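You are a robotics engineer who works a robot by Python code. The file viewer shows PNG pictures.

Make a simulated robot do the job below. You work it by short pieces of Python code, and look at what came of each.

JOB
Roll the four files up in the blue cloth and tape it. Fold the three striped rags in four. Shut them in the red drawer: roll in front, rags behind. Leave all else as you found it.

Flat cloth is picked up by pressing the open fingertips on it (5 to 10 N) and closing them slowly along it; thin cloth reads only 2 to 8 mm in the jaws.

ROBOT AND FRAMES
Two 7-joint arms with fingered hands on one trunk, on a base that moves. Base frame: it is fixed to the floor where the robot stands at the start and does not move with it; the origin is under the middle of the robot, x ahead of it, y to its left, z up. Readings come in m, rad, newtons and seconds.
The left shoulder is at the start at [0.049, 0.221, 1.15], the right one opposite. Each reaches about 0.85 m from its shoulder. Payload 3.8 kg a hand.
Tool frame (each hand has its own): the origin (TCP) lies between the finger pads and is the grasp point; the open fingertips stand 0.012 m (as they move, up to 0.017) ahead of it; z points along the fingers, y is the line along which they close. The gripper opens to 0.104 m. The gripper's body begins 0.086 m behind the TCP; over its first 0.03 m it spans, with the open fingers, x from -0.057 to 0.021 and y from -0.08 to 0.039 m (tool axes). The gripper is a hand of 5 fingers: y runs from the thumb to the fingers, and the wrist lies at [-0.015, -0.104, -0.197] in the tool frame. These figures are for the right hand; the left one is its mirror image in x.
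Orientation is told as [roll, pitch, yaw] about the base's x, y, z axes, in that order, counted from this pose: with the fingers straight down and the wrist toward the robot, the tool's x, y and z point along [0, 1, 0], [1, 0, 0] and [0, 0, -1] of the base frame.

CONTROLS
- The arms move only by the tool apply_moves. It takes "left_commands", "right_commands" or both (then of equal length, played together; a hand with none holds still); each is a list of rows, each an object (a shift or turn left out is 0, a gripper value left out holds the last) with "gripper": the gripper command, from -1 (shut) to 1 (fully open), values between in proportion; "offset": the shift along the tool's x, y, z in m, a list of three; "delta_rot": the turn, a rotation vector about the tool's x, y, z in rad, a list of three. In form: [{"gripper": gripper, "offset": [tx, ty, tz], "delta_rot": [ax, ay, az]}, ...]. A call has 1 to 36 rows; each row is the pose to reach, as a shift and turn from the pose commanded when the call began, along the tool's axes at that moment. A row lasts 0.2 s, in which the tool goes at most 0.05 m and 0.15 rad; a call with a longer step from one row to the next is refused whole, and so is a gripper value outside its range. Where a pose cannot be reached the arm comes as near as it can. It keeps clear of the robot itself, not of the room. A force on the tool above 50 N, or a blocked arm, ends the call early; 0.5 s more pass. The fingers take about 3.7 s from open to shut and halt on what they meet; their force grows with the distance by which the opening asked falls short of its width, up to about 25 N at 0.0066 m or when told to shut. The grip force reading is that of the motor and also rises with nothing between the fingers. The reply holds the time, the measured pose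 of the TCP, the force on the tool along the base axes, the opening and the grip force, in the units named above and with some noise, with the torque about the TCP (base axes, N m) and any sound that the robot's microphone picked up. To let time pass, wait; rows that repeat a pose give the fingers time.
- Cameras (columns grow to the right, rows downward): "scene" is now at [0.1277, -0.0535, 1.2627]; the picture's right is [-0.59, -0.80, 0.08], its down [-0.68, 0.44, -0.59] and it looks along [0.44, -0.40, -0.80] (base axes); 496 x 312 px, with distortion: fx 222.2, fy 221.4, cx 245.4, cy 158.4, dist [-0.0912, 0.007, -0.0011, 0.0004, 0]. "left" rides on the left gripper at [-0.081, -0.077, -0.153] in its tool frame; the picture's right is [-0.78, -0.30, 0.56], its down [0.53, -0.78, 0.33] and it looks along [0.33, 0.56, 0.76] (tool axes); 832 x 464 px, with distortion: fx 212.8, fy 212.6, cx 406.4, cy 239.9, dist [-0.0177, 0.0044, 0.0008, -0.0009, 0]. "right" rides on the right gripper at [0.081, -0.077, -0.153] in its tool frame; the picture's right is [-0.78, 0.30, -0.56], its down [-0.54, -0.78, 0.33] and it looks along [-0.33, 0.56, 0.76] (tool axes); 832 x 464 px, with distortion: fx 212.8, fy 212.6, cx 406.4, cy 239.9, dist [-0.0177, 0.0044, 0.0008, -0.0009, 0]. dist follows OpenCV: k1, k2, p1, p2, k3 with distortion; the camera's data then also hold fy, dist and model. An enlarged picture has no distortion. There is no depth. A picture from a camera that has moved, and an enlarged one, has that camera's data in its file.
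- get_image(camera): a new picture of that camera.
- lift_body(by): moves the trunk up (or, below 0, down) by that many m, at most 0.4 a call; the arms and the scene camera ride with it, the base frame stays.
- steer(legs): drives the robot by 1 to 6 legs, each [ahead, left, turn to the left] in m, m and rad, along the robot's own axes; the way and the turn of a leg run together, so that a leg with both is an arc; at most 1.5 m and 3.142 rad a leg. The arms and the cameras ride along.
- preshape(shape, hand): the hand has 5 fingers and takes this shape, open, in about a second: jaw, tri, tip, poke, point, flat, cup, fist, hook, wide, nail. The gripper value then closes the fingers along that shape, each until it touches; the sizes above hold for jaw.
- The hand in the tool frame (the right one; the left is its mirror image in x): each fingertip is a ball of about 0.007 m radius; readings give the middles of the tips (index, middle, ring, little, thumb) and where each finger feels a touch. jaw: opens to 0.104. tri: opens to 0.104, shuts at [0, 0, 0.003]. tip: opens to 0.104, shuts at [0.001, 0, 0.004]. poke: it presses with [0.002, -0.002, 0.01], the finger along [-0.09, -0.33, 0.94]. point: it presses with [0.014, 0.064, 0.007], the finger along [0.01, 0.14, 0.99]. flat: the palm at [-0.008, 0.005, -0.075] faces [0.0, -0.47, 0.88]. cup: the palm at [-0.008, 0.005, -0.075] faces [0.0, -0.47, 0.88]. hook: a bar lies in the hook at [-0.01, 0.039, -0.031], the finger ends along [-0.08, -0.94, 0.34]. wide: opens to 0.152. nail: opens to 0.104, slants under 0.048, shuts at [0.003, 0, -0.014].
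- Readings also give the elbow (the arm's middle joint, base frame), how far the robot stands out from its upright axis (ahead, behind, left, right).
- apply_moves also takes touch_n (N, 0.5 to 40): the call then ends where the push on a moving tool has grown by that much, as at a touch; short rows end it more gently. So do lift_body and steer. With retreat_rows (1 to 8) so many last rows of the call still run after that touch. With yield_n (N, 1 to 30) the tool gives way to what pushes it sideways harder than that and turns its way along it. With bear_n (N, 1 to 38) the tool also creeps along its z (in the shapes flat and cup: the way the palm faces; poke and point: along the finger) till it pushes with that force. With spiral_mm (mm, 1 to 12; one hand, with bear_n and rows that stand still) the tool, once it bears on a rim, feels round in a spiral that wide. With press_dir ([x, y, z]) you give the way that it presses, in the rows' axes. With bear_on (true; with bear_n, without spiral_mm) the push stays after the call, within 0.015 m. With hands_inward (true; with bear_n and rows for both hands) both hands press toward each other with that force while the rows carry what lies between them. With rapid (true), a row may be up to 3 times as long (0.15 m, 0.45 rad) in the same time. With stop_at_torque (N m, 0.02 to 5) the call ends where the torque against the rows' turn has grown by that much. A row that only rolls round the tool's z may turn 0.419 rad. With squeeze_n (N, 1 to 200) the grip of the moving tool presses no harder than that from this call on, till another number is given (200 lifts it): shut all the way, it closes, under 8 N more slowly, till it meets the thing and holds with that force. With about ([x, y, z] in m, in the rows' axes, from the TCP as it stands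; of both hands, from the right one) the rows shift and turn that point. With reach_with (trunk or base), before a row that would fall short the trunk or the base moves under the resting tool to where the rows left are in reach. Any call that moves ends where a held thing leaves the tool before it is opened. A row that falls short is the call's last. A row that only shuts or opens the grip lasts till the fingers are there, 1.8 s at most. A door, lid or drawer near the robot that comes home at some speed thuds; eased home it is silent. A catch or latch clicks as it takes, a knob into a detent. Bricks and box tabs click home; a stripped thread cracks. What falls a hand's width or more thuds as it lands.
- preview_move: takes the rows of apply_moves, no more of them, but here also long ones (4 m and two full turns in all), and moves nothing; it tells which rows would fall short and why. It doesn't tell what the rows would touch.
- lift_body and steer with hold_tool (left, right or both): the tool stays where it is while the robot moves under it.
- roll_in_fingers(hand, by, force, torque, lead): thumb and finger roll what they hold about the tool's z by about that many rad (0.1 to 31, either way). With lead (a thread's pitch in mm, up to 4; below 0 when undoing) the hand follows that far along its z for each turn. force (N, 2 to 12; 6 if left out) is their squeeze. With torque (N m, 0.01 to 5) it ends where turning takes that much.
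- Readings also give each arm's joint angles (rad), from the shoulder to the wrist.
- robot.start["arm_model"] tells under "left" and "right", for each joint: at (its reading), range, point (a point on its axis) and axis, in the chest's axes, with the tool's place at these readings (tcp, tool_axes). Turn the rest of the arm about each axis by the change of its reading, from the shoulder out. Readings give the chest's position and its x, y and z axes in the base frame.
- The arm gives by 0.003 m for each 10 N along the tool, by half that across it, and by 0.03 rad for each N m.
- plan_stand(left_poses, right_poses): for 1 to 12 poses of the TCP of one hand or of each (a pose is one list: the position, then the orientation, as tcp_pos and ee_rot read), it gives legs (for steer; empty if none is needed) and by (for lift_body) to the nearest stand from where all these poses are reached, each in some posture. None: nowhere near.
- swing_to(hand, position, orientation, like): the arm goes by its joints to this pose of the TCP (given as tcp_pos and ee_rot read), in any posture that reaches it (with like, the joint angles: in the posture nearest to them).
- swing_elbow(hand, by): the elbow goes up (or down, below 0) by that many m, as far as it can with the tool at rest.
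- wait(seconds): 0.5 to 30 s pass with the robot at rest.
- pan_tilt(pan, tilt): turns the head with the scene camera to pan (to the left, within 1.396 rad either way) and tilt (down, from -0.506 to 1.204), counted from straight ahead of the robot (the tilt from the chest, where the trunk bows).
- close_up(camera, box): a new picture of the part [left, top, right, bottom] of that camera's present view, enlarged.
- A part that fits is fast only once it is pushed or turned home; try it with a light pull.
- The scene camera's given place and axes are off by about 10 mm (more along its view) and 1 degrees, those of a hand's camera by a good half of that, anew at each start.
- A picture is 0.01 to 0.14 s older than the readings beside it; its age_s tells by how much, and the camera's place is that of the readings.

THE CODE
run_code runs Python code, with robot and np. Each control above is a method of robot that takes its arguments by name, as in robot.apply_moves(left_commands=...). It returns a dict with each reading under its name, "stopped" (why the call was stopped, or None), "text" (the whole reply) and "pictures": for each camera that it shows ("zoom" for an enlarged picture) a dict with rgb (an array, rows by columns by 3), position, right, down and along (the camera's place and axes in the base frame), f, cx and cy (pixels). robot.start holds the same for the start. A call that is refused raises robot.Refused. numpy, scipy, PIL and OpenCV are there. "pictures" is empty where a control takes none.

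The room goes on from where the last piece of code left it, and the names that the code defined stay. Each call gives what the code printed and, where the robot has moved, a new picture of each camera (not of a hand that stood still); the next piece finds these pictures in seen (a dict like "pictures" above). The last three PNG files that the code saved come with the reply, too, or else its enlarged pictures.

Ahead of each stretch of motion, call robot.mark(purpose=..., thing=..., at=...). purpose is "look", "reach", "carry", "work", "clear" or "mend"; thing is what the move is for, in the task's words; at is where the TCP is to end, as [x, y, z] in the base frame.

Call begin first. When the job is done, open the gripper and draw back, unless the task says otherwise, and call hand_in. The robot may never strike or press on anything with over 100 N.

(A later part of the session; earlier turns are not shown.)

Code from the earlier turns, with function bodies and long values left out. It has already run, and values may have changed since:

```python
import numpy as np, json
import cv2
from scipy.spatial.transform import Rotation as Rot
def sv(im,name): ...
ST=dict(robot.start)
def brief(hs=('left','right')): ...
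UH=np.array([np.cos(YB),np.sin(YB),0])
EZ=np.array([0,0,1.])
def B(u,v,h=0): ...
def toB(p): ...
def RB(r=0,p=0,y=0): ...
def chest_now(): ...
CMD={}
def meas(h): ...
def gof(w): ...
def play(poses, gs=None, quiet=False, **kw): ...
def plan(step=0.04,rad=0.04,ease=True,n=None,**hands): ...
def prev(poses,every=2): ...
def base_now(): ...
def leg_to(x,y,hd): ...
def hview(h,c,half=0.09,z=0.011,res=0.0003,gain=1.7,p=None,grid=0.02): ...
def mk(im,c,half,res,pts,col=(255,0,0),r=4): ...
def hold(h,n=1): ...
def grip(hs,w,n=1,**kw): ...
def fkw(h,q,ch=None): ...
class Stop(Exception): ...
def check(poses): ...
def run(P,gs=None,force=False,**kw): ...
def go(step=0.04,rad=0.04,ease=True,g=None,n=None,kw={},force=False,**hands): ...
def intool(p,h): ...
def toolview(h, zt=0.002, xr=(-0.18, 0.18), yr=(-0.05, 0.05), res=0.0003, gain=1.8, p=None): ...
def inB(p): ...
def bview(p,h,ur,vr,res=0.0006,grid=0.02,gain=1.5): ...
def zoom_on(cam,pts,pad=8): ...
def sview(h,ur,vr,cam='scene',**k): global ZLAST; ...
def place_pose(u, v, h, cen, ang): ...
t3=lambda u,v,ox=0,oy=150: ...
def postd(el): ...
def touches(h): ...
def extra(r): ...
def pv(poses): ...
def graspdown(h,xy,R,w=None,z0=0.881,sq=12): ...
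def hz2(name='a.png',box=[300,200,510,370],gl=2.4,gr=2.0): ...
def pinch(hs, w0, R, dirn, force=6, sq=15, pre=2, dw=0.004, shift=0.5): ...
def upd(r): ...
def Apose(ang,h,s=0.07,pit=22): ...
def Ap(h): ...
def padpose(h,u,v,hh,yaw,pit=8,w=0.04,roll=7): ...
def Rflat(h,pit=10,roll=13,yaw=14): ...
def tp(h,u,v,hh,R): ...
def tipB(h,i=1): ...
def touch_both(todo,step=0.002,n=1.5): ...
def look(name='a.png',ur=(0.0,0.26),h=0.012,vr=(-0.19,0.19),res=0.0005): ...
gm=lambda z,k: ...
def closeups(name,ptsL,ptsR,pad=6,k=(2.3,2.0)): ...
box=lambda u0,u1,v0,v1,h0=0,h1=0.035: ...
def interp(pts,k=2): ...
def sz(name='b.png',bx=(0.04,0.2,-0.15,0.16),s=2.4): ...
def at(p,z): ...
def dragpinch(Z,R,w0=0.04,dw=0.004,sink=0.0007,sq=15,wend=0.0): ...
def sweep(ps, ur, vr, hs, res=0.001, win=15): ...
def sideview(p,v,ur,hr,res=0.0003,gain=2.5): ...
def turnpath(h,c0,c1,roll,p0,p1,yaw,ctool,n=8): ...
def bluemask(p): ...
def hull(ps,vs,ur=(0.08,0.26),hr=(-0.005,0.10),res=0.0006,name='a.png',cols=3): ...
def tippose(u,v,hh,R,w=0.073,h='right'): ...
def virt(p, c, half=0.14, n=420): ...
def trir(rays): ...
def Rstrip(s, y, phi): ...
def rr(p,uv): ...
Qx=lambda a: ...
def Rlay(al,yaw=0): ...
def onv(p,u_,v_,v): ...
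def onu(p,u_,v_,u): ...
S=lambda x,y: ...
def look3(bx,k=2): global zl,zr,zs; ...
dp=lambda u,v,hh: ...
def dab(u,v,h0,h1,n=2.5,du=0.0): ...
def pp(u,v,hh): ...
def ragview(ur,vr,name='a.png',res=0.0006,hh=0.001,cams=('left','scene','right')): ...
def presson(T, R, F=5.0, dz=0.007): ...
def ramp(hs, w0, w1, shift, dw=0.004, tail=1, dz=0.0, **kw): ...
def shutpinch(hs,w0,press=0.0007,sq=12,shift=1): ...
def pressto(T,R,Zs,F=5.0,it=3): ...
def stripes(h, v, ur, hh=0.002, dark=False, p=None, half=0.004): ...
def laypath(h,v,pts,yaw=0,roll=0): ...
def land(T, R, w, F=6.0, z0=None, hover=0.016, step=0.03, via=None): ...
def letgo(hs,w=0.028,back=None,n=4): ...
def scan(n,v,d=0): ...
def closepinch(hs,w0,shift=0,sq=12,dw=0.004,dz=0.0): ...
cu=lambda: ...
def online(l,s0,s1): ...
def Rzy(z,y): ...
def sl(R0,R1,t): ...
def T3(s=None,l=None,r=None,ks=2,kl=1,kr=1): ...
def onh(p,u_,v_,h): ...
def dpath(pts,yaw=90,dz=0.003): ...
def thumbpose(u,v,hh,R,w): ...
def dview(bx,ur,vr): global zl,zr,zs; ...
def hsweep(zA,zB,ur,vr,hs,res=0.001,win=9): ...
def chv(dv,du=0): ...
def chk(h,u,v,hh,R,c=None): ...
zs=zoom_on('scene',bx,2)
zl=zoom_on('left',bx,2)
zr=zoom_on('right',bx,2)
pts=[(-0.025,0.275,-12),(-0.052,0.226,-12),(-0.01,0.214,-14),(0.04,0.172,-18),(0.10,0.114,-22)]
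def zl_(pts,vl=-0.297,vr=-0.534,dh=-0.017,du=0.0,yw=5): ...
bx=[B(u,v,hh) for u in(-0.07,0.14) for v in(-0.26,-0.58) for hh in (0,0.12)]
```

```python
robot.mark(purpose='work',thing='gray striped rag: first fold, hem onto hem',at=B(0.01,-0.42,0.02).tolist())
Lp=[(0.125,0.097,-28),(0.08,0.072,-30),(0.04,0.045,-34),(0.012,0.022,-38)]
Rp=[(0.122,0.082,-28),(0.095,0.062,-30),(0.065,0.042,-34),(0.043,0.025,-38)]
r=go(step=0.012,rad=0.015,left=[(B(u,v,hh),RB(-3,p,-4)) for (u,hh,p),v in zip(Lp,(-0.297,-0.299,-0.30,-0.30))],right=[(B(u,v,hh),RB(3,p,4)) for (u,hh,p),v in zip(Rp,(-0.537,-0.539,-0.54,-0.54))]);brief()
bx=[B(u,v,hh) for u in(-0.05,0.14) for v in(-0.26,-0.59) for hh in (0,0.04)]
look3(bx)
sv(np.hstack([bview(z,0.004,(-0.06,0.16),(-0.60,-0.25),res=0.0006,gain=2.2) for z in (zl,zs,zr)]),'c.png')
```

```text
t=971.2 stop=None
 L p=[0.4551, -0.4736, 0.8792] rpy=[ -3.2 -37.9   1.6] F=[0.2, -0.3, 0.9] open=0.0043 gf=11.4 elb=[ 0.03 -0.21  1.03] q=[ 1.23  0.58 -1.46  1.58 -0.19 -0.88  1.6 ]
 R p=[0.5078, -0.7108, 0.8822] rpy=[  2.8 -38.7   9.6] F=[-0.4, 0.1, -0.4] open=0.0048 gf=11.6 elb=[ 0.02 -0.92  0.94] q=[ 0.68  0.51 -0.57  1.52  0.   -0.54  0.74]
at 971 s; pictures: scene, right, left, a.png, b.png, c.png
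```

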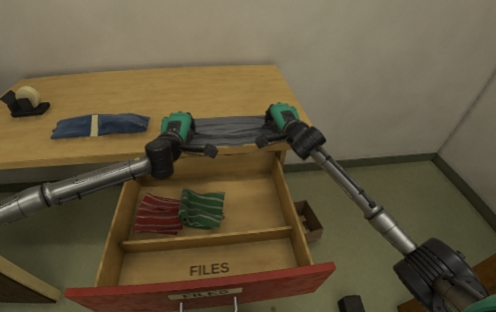

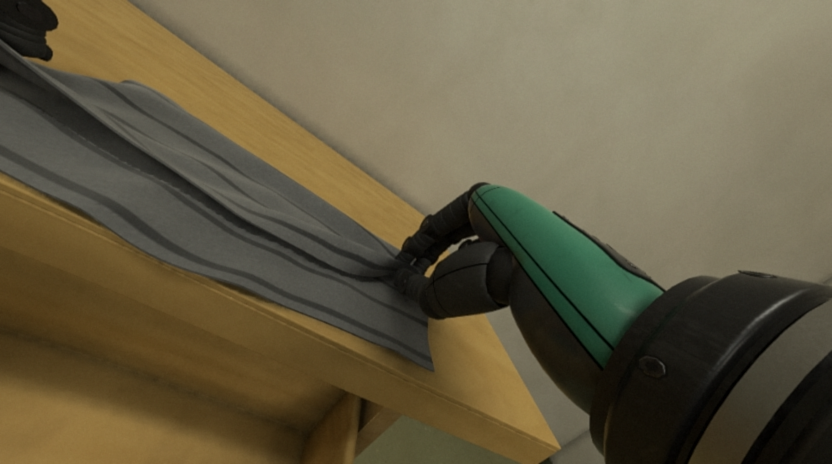

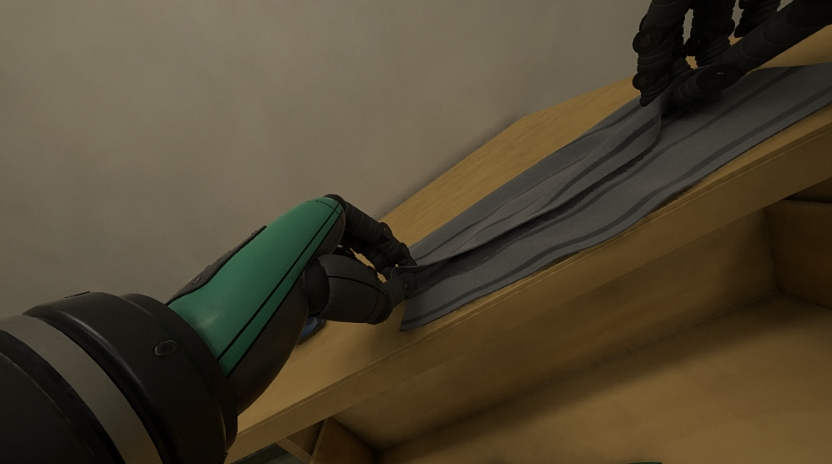

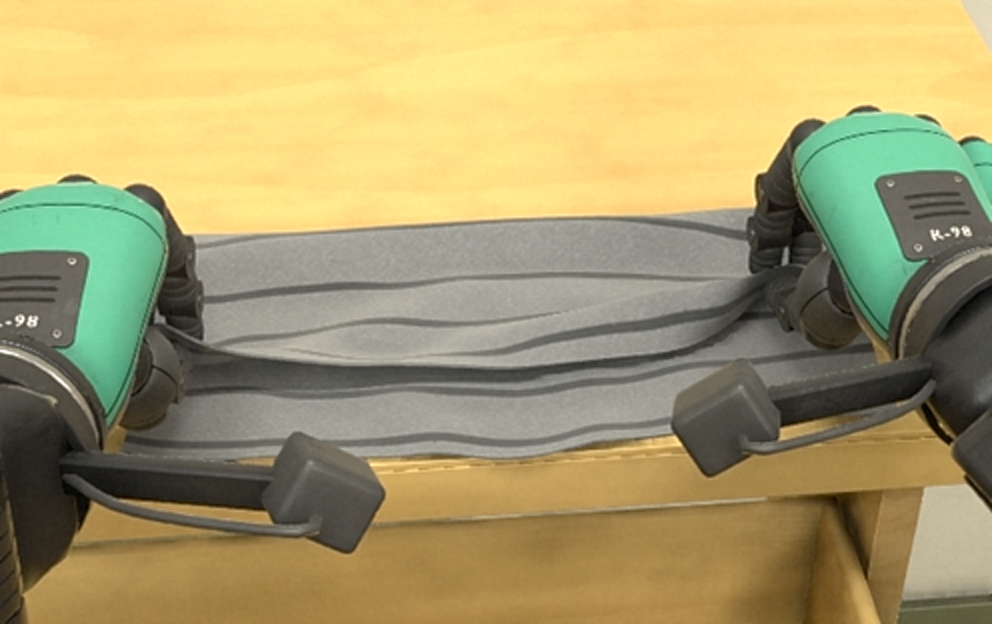

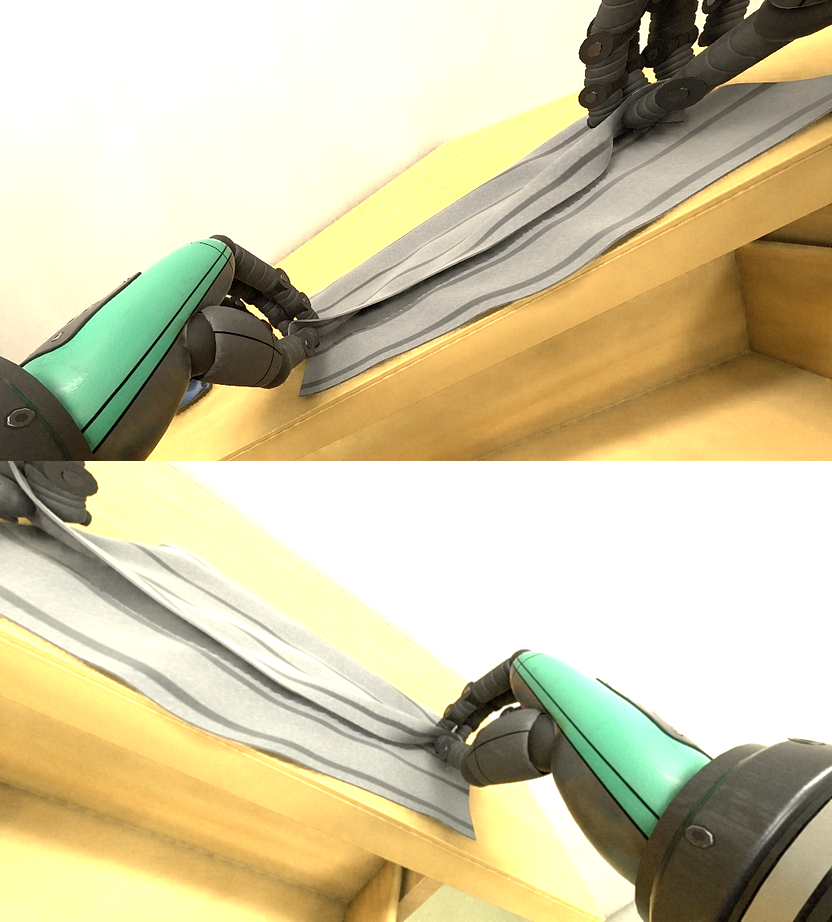

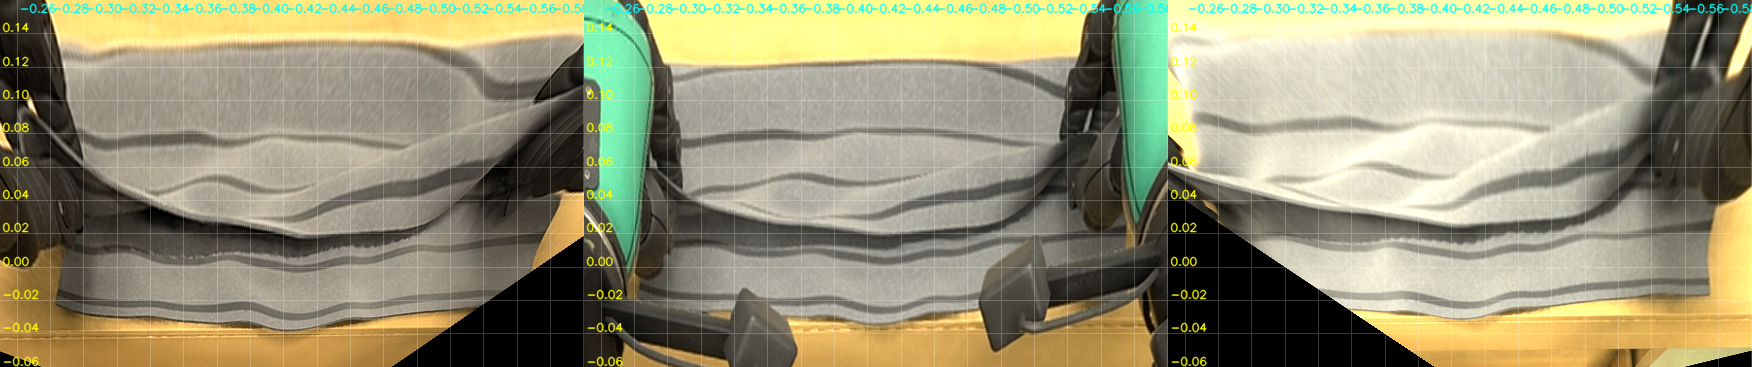

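```python
r=go(step=0.008,rad=0.015,left=[(B(-0.017,-0.299,0.018),RB(-3,-42,-4))],right=[(B(0.014,-0.542,0.022),RB(3,-42,4))]);brief()
look3(bx)
sv(np.hstack([bview(z,0.006,(-0.06,0.16),(-0.60,-0.25),res=0.0006,gain=2.2) for z in (zl,zs,zr)]),'c.png')
```

```text
t=972.6 stop=None
 L p=[0.4263, -0.4761, 0.8752] rpy=[ -2.6 -41.9   1.2] F=[0.2, -0.5, 0.9] open=0.0043 gf=12.3 elb=[ 0.02 -0.2   1.02] q=[ 1.15  0.64 -1.46  1.69 -0.35 -0.95  1.67]
 R p=[0.4791, -0.7155, 0.8787] rpy=[  2.9 -42.8   9.7] F=[-0.3, 0.1, -0.5] open=0.0048 gf=12.7 elb=[-0.01 -0.93  0.92] q=[ 0.52  0.51 -0.48  1.64 -0.14 -0.49  0.8 ]
at 973 s; pictures: scene, right, left, a.png, b.png, c.png
```

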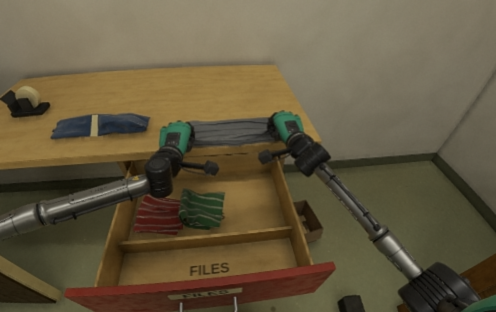

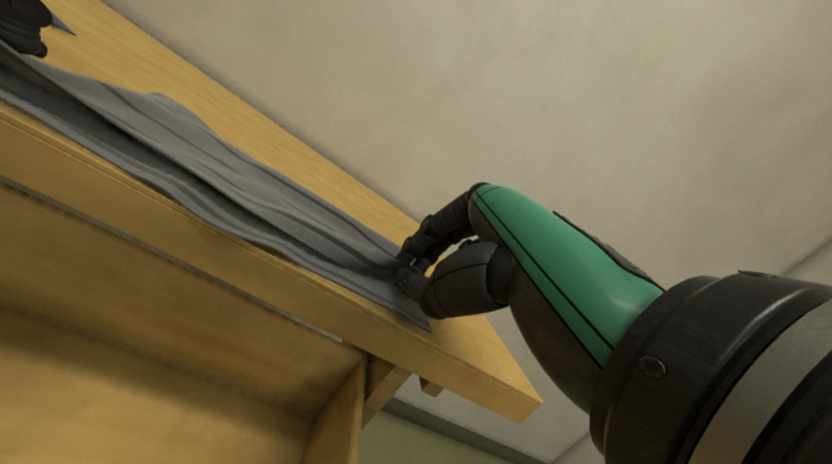

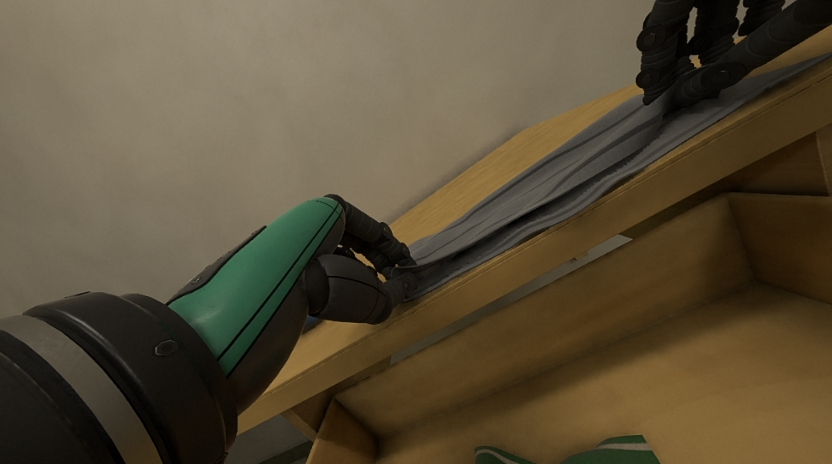

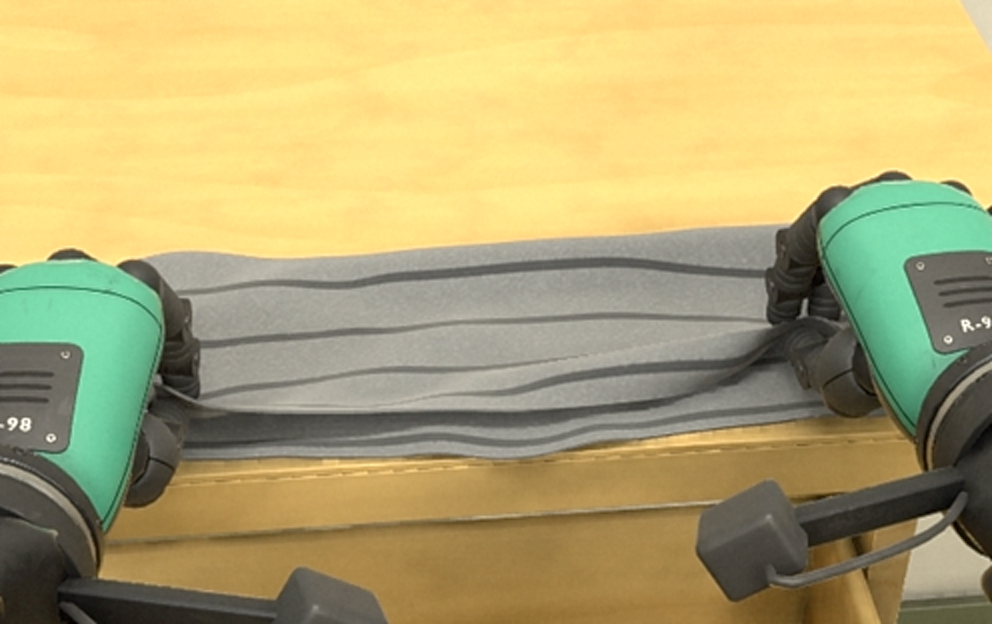

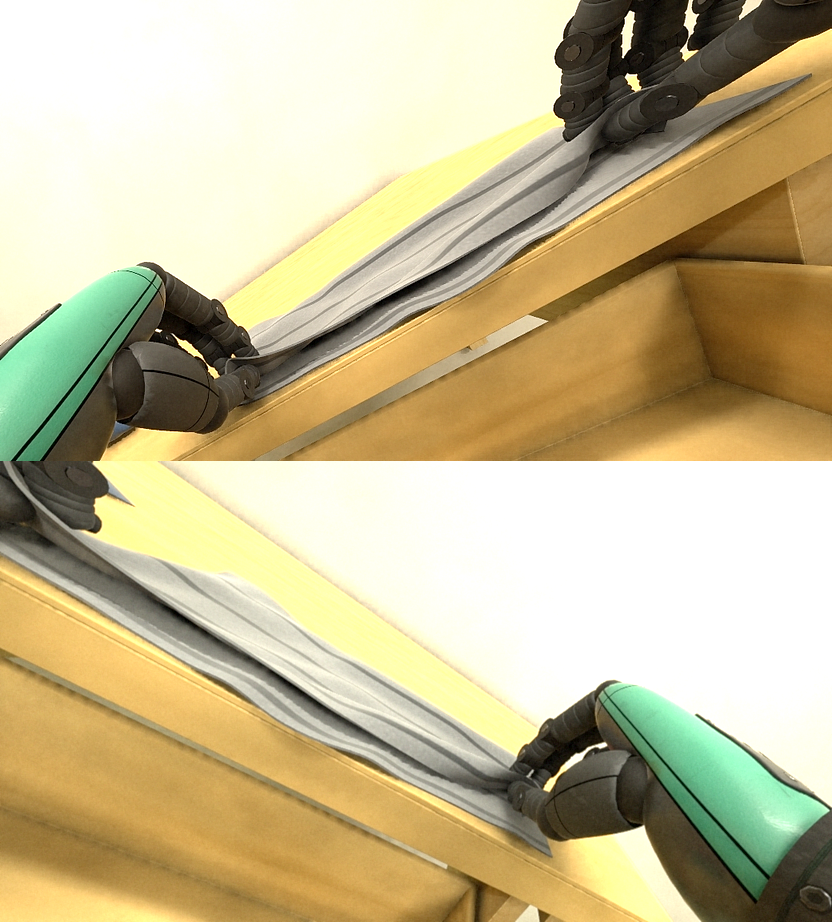

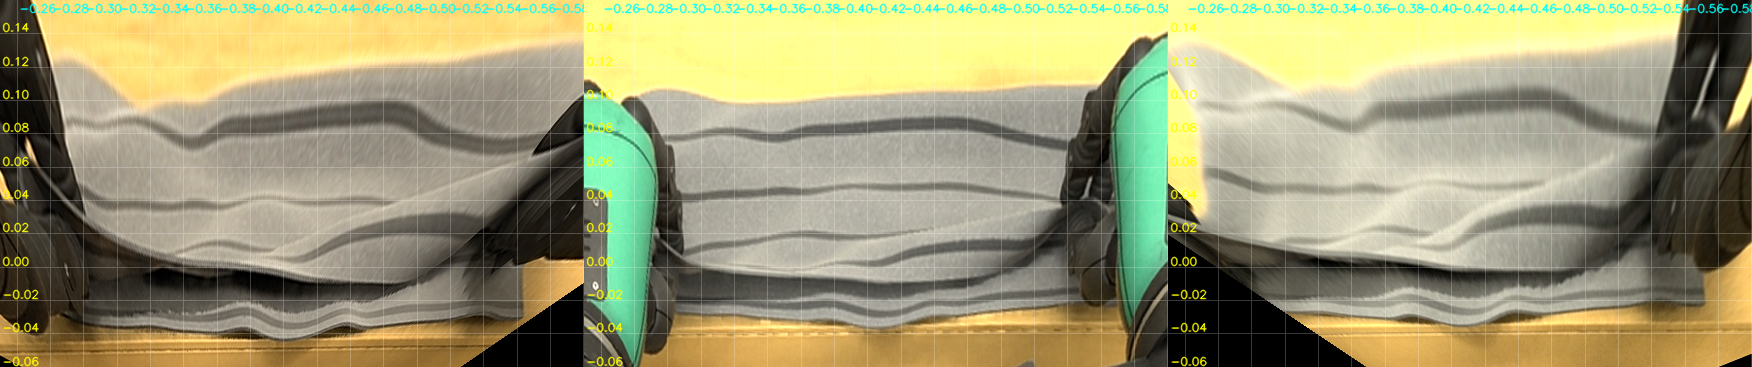

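```python
robot.mark(purpose='clear',thing='gray striped rag: let go of the first fold',at=B(-0.06,-0.42,0.03).tolist())
pL,RL=CMD['left'];pR,RR=CMD['right']
P={'left':[(pL-UH*0.003*k,RL) for k in (1,2,3)]+[(pL-UH*(0.009+0.007*k)-EZ*0.0015*min(k,5),RL) for k in range(1,8)],
   'right':[(pR+EZ*0.002*k,RR) for k in (1,2,3)]+[(pR+EZ*(0.006+0.001*k)-UH*0.008*k,RR) for k in range(1,8)]}
r=run(P,{'left':[gof(0.016)]*10,'right':[gof(0.024)]*10})
pL,RL=CMD['left'];pR,RR=CMD['right']
robot.mark(purpose='reach',thing='gray striped rag: second fold',at=B(0.0,-0.45,0.08).tolist())
r=go(step=0.03,left=[(pL+EZ*0.03-UH*0.012,RB(0,-36,0)),(B(-0.09,-0.25,0.09),RB(0,-20,-10)),(B(-0.09,-0.19,0.11),RB(0,-12,-15))],
     right=[(pR+EZ*0.03,RB(0,-34,8)),(B(-0.03,-0.50,0.09),RB(-4,-14,40)),(B(-0.005,-0.45,0.08),RB(-8,-2,80))],g={'left':0.05,'right':0.048})
brief()
look3(bx)
sv(np.hstack([bview(z,0.004,(-0.06,0.14),(-0.60,-0.25),res=0.0006,gain=2.2) for z in (zl,zs,zr)]),'c.png')
```

```text
t=979.1 stop=None
 L p=[0.3434, -0.3737, 0.9674] rpy=[ -0.2 -11.9  -9.5] F=[-0.2, -0.3, 0.9] open=0.0500 gf=0.0 elb=[-0.04 -0.12  1.12] q=[ 1.46  1.05 -1.32  1.98  0.9  -0.99  0.8 ]
 R p=[0.4503, -0.625, 0.9372] rpy=[-8.8 -2.3 85.3] F=[-0.1, -0.2, -0.5] open=0.0474 gf=0.0 elb=[ 0.13 -0.87  1.07] q=[ 1.35  0.36 -0.87  0.97  1.46 -1.31 -1.04]
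at 979 s; pictures: scene, right, left, a.png, b.png, c.png
```

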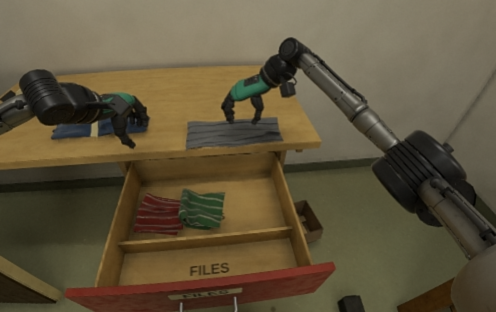

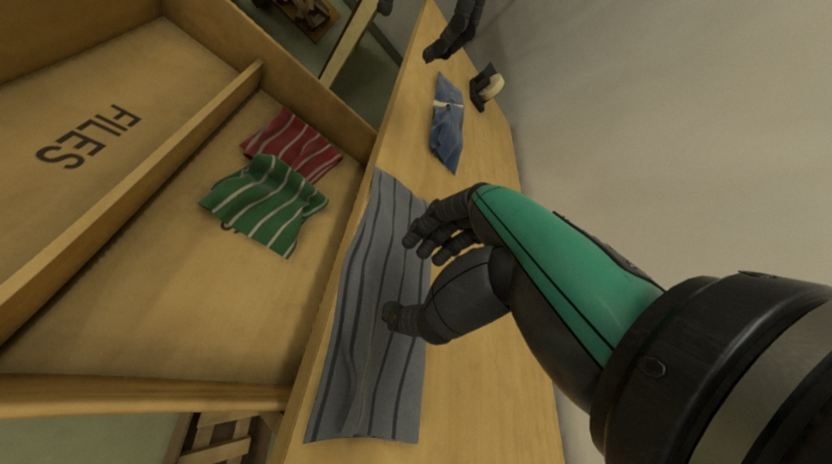

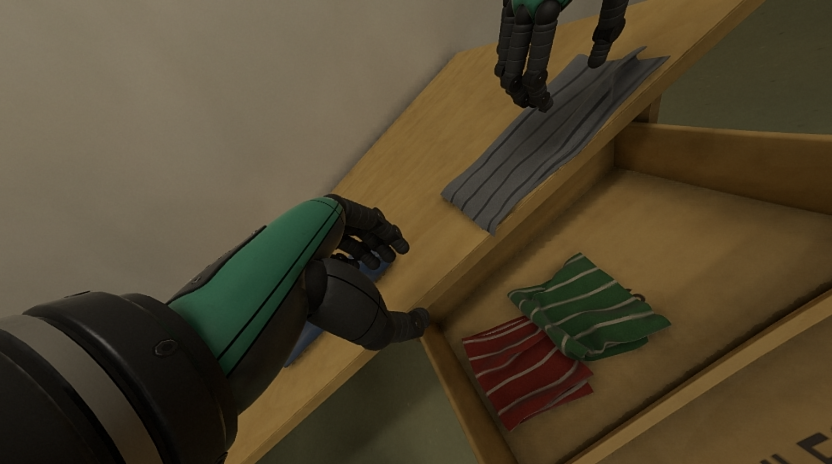

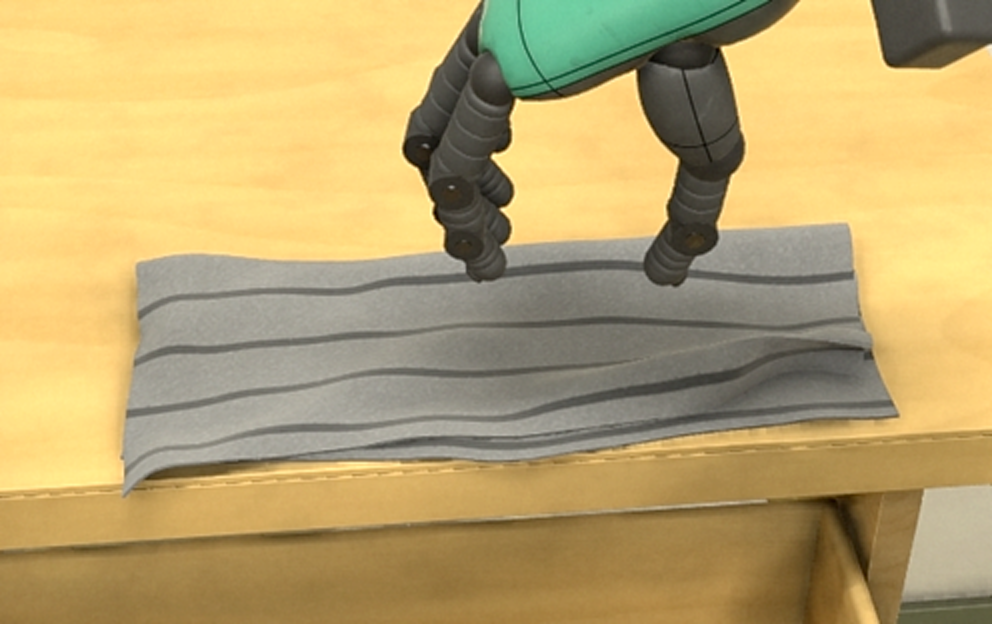

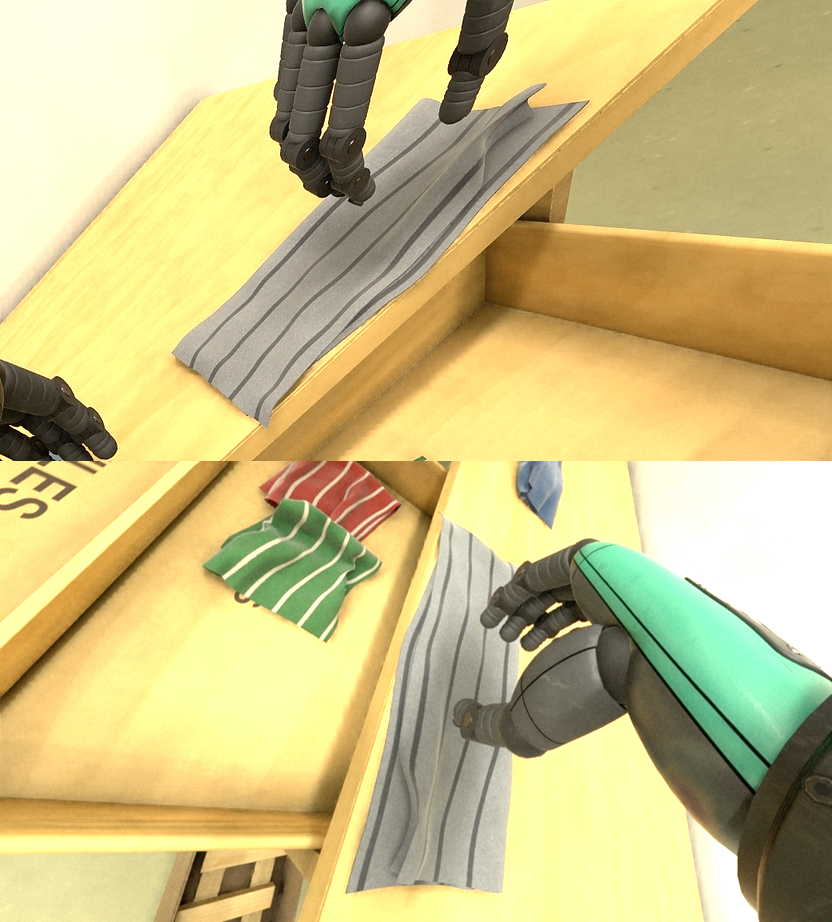

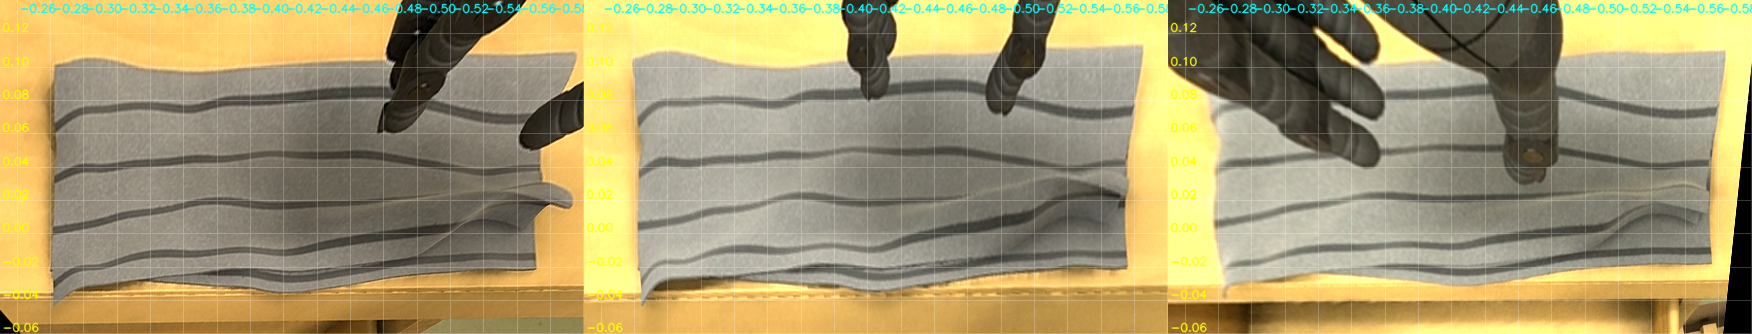

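```python
bx2=[B(u,v,hh) for u in(-0.03,0.05) for v in(-0.5,-0.59) for hh in (0,0.03)]
zs=zoom_on('scene',bx2,2);zl=zoom_on('left',bx2,2);zr=zoom_on('right',bx2,2)
sv(cv2.resize(gm(zs,1.9),None,fx=2,fy=2,interpolation=cv2.INTER_CUBIC),'a.png');sv(np.vstack([gm(zl,2.6),gm(zr,2.2)]),'b.png')
ch=chest_now();print(toB(ch[0]+ch[1]@np.array([0.0397,-0.221,0])),{k:ST[k] for k in ST if 'stand' in k or 'ahead' in k})
for u in(0.02,0.03):
  for rl in(-5,-8,-12): chk('right',u,-0.43,0.013,RB(rl,-1,88),c=ch)
```

```text
[-0.6177 -0.5802  0.2926] {'stands out': [0.71, 0.39, 0.53, 0.38]}
right (0.02, -0.43, 0.013) 0.639 []
right (0.02, -0.43, 0.013) 0.628 []
right (0.02, -0.43, 0.013) 0.615 [(0.47, [1.45, 0.16, -1.1, 0.5, -1.45, 1.19, 1.69])]
right (0.03, -0.43, 0.013) 0.649 []
right (0.03, -0.43, 0.013) 0.638 []
right (0.03, -0.43, 0.013) 0.625 []
at 979 s; pictures: a.png, b.png
```

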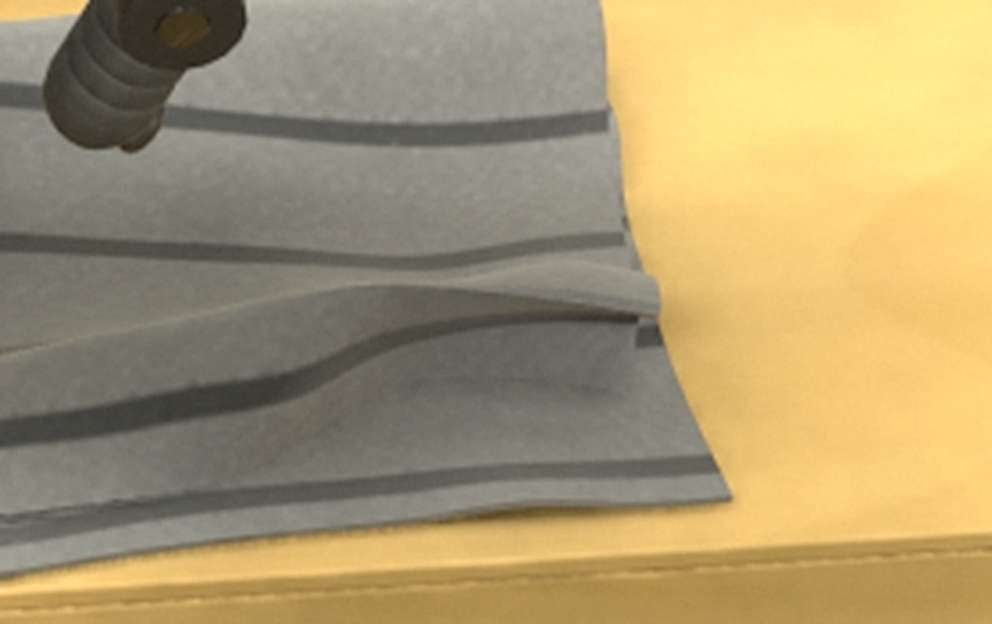

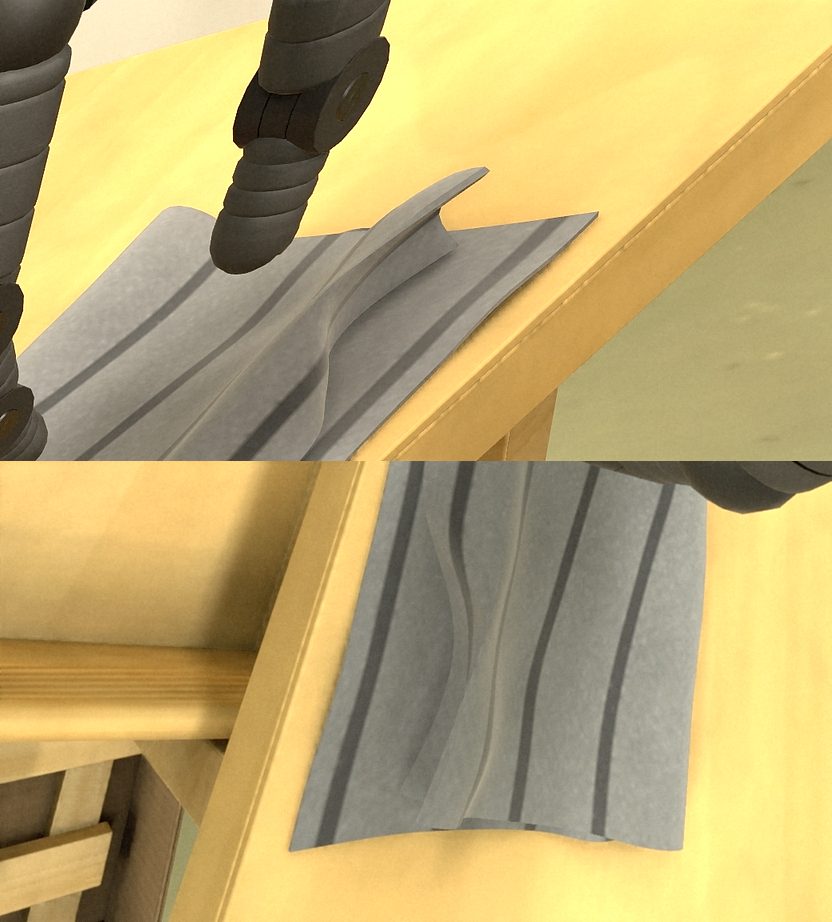

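```python
for u,rl in((0.025,-6),(0.025,-10),(0.022,-13),(0.025,-16)):
    p0,R0=CMD['right'];p=B(u,-0.4285,0.011);R=RB(rl,-2.3,90)
    row=dict(offset=(R0.T@(p-p0)).tolist(),delta_rot=Rot.from_matrix(R0.T@R).as_rotvec().tolist())
    print(u,rl,robot.preview_move(right_commands=[row])['text'][:420].replace('\n',' | '))
```

```text
0.025 -6 right hand would fall short: row 1 (row 1: the arm is stretched; short by 0.02 m and 0.052 rad; the last pose is in reach with the trunk moved by -0.15 m; with reach_with the robot looks for a place from which the rows are in reach) | right fingertips at the last pose, as now bent (base frame): [[0.471, -0.571, 0.864], [0.488, -0.569, 0.866], [0.503, -0.568, 0.872], [0.518, -0.565, 0.886], [0.483, -0.633, 0.864]]
0.025 -10 right hand would fall short: row 1 (row 1: the arm is stretched; short by 0.006 m and 0.017 rad; the last pose is in reach with the trunk moved by -0.15 m; with reach_with the robot looks for a place from which the rows are in reach) | right fingertips at the last pose, as now bent (base frame): [[0.472, -0.571, 0.864], [0.488, -0.569, 0.867], [0.503, -0.568, 0.874], [0.516, -0.565, 0.889], [0.483, -0.633, 0.864]]
0.022 -13 every row is in reach | right fingertips at the last pose, as now bent (base frame): [[0.469, -0.571, 0.864], [0.485, -0.57, 0.868], [0.5, -0.568, 0.876], [0.512, -0.566, 0.891], [0.48, -0.633, 0.864]]
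0.025 -16 every row is in reach | right fingertips at the last pose, as now bent (base frame): [[0.472, -0.571, 0.864], [0.488, -0.569, 0.868], [0.502, -0.568, 0.877], [0.514, -0.566, 0.893], [0.484, -0.633, 0.864]]
at 979 s; pictures: scene
```

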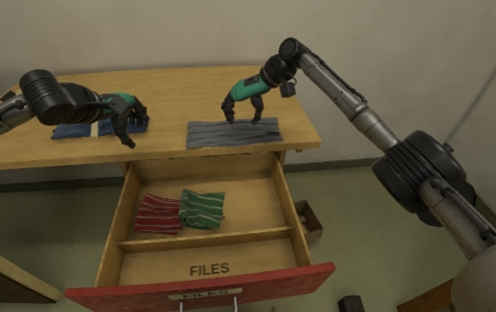

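```python
robot.mark(purpose='reach',thing='gray striped rag: middle of the doubled rag',at=B(0.022,-0.4285,0.014).tolist())
R2={'right':RB(-13,-2.3,90.5)}
Zs=land({'right':(0.022,-0.4285)},R2,0.05,F=9.0,hover=0.012)
robot.mark(purpose='work',thing='gray striped rag: pinch the middle for the second fold',at=B(0.022,-0.4285,0.012).tolist())
closepinch(['right'],0.05,sq=12,dz=-0.0012)
look3(bx)
sv(np.hstack([bview(z,0.004,(-0.06,0.14),(-0.60,-0.25),res=0.0006,gain=2.2) for z in (zl,zs,zr)]),'c.png')
```

```text
> stopped in row 6 (right hand): the force on the tool changed by as much as was asked; the commanded pose now lies on the row's line, as far along as the tool got
{'right': 0.8} {'right': np.float64(0.873)}
{'right': 4.7} {'right': np.float64(0.8705)}
{'right': 7.9} {'right': np.float64(0.8682)}
t=982.8 stop=None
 R p=[0.4761, -0.6006, 0.8731] rpy=[-13.2  -2.3  95.8] F=[-0.7, -0.4, 7.6] open=0.0503 gf=0.1 elb=[ 0.14 -0.8   1.08] q=[ 1.41  0.11 -0.85  0.45  1.48 -1.25 -1.54]
None [[0.016, -0.3954, 0.0114], [0.0321, -0.396, 0.0156], [0.0474, -0.3951, 0.0223], [0.0234, -0.4618, 0.0109]]
  > left_mean force: [-0.17, -0.37, 0.9]
  > right_mean force: [0.45, 1.61, 7.55]
t=987.4 stop=None
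 R p=[0.4765, -0.599, 0.8724] rpy=[-13.3  -3.   95.8] F=[0.8, 1.7, 8.6] open=0.0104 gf=11.4 elb=[ 0.14 -0.8   1.08] q=[ 1.41  0.11 -0.84  0.44  1.49 -1.25 -1.55]
None [[0.0053, 0.012, 0.0043], [-0.011, 0.0107, 0.0031], [0.0008, -0.0052, 0.0003]]
at 988 s; pictures: scene, right, a.png, b.png, c.png
```

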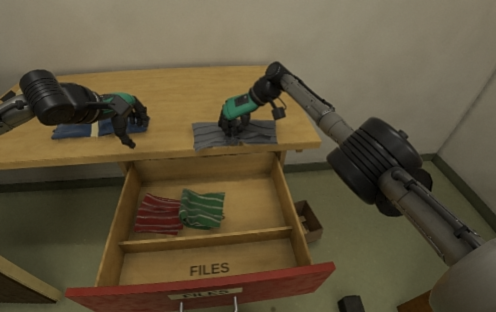

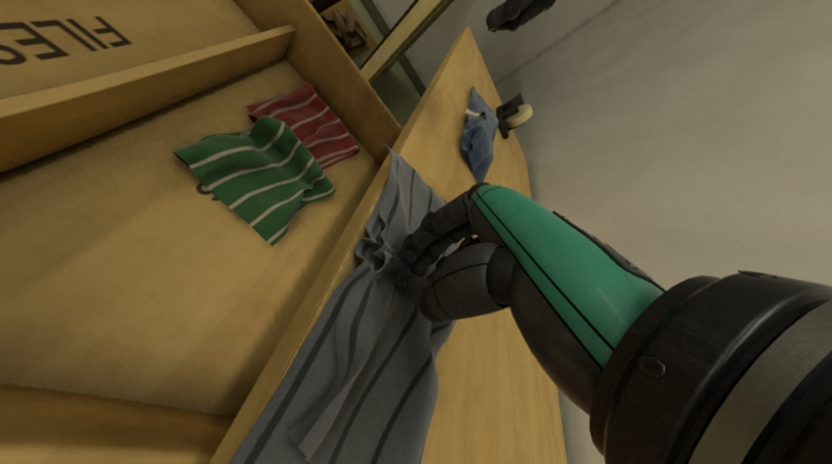

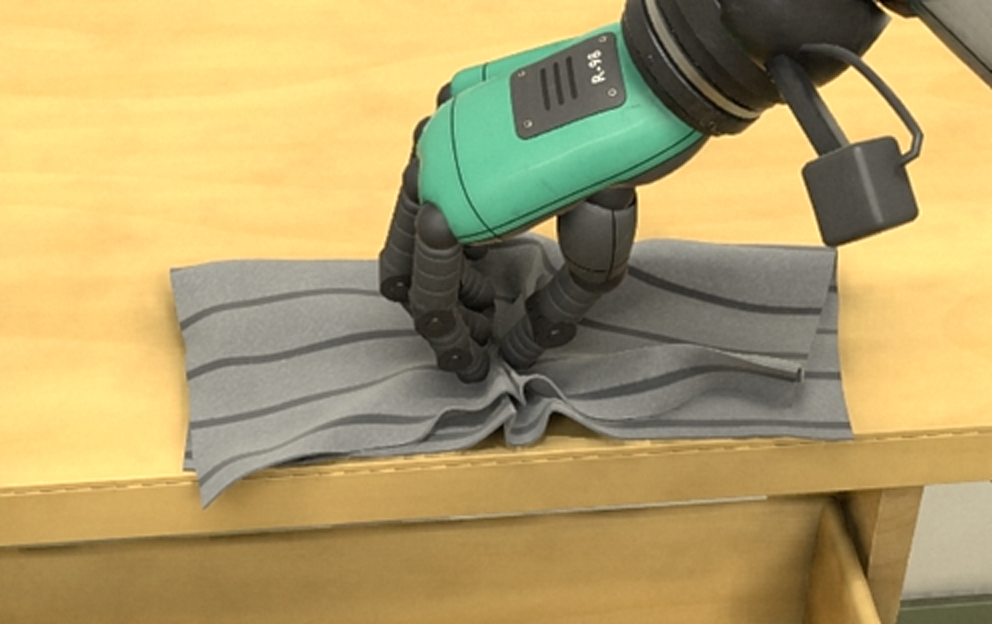

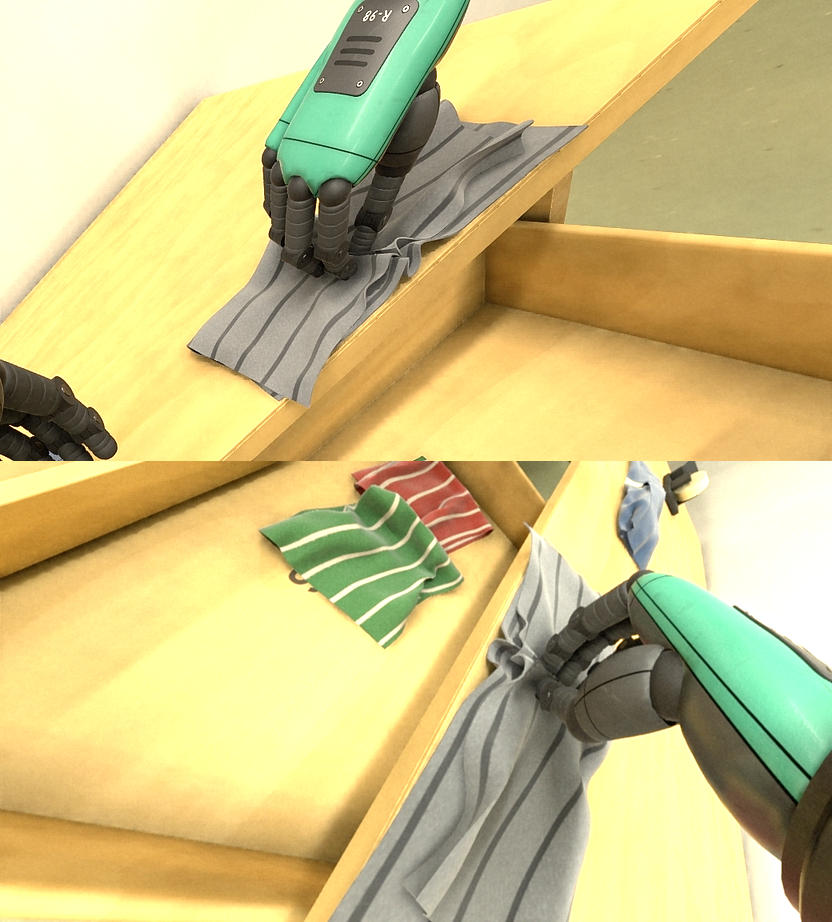

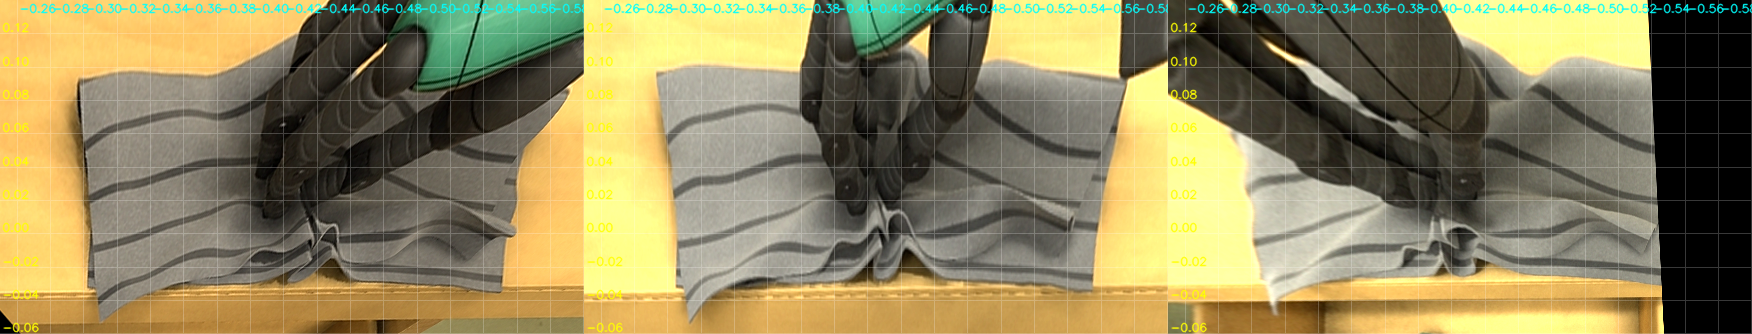

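```python
robot.mark(purpose='work',thing='gray striped rag: second fold, lift its middle',at=B(0.025,-0.4285,0.06).tolist())
p,R=CMD['right']
r=go(step=0.009,right=[(p+EZ*0.045+UH*0.002,R)]);brief(['right'])
bx=[B(u,v,hh) for u in(-0.05,0.11) for v in(-0.30,-0.56) for hh in (0,0.06)]
look3(bx)
```

```text
t=989.3 stop=None
 R p=[0.4788, -0.6015, 0.912] rpy=[-13.1  -2.6  95.7] F=[0.1, -0.2, -0.8] open=0.0058 gf=12.5 elb=[ 0.14 -0.8   1.1 ] q=[ 1.45  0.13 -0.83  0.51  1.47 -1.31 -1.47]
at 989 s; pictures: scene, right, a.png, b.png
```

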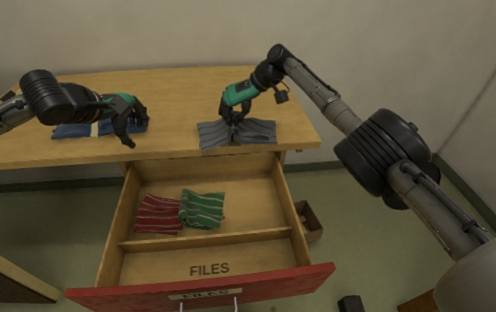

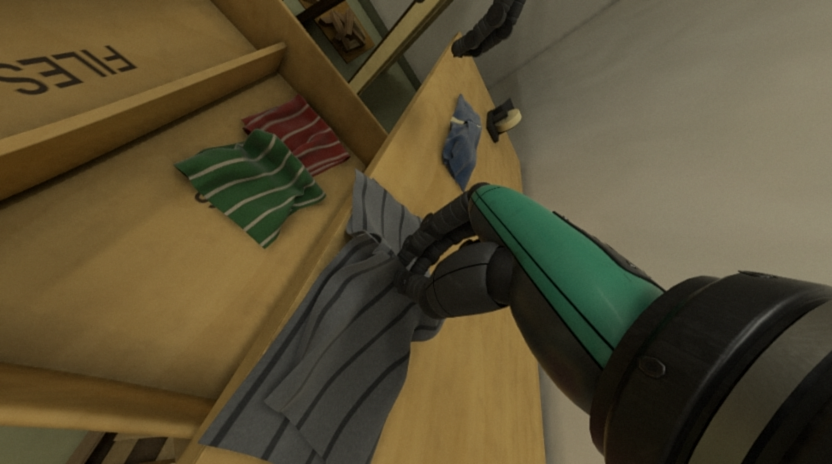

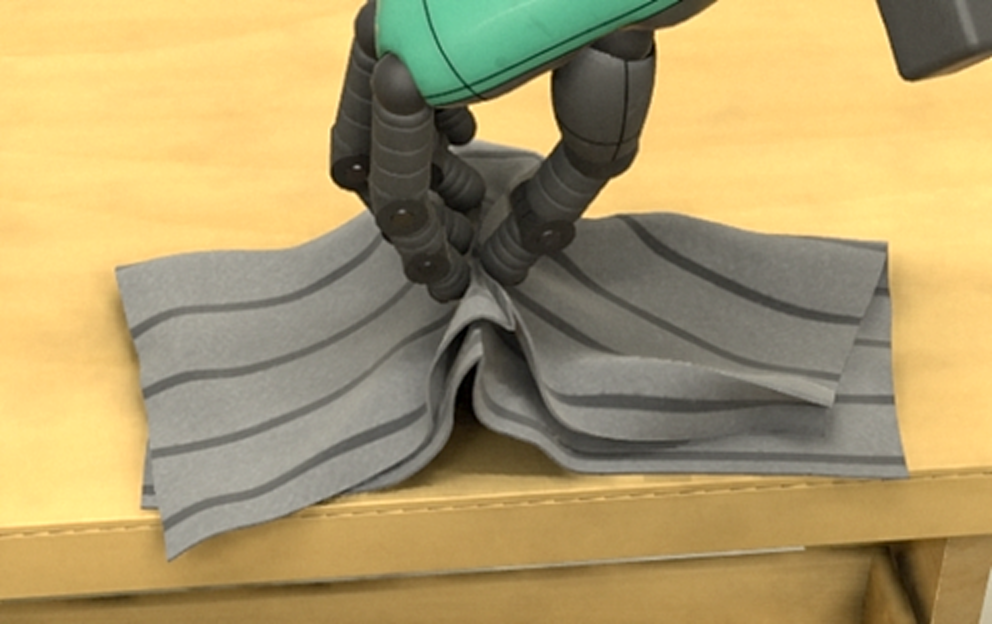

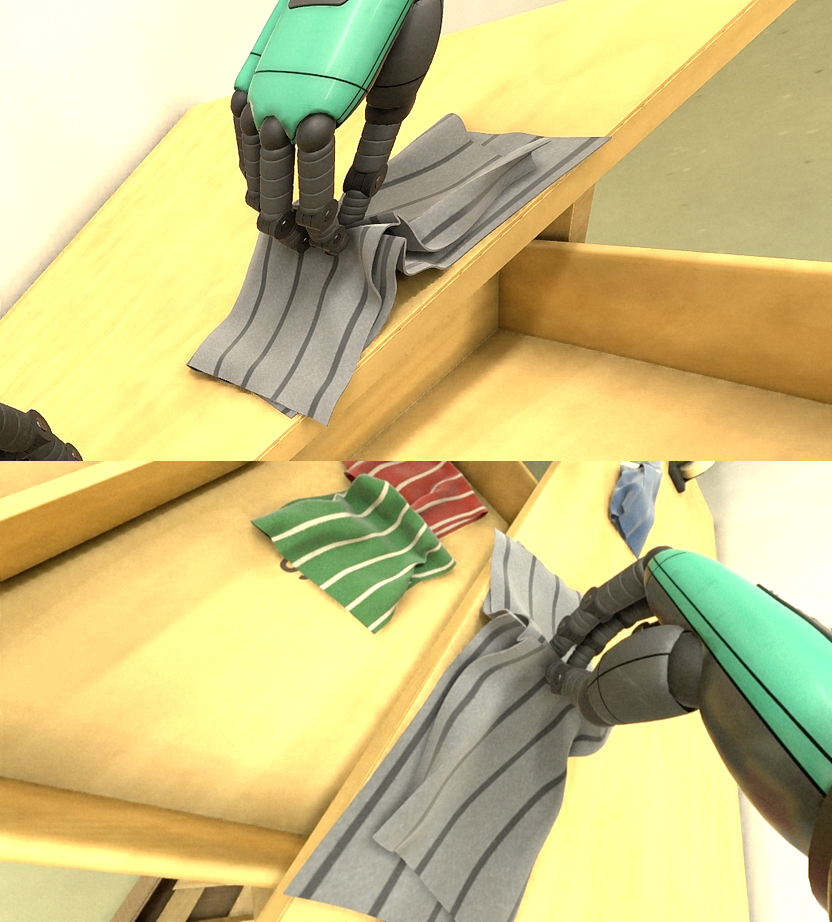

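```python
print('bottom L',onh(zs,142/2,508/2,0.001),'bottom R',onh(zs,908/2,478/2,0.001),'far L',onh(zs,116/2,268/2,0.008),'far R',onh(zs,887/2,243/2,0.008))
bx2=[B(u,v,hh) for u in(-0.03,0.05) for v in(-0.39,-0.47) for hh in (0,0.06)]
zs=zoom_on('scene',bx2,2);zl=zoom_on('left',bx2,2);zr=zoom_on('right',bx2,2)
sv(cv2.resize(gm(zs,2.1),None,fx=2,fy=2,interpolation=cv2.INTER_CUBIC),'a.png');sv(np.vstack([gm(zl,2.8),gm(zr,2.6)]),'b.png')
```

```text
bottom L [-0.0268 -0.3215  0.001 ] bottom R [-0.0318 -0.5548  0.001 ] far L [ 0.0886 -0.3101  0.008 ] far R [ 0.0844 -0.5727  0.008 ]
at 989 s; pictures: a.png, b.png
```

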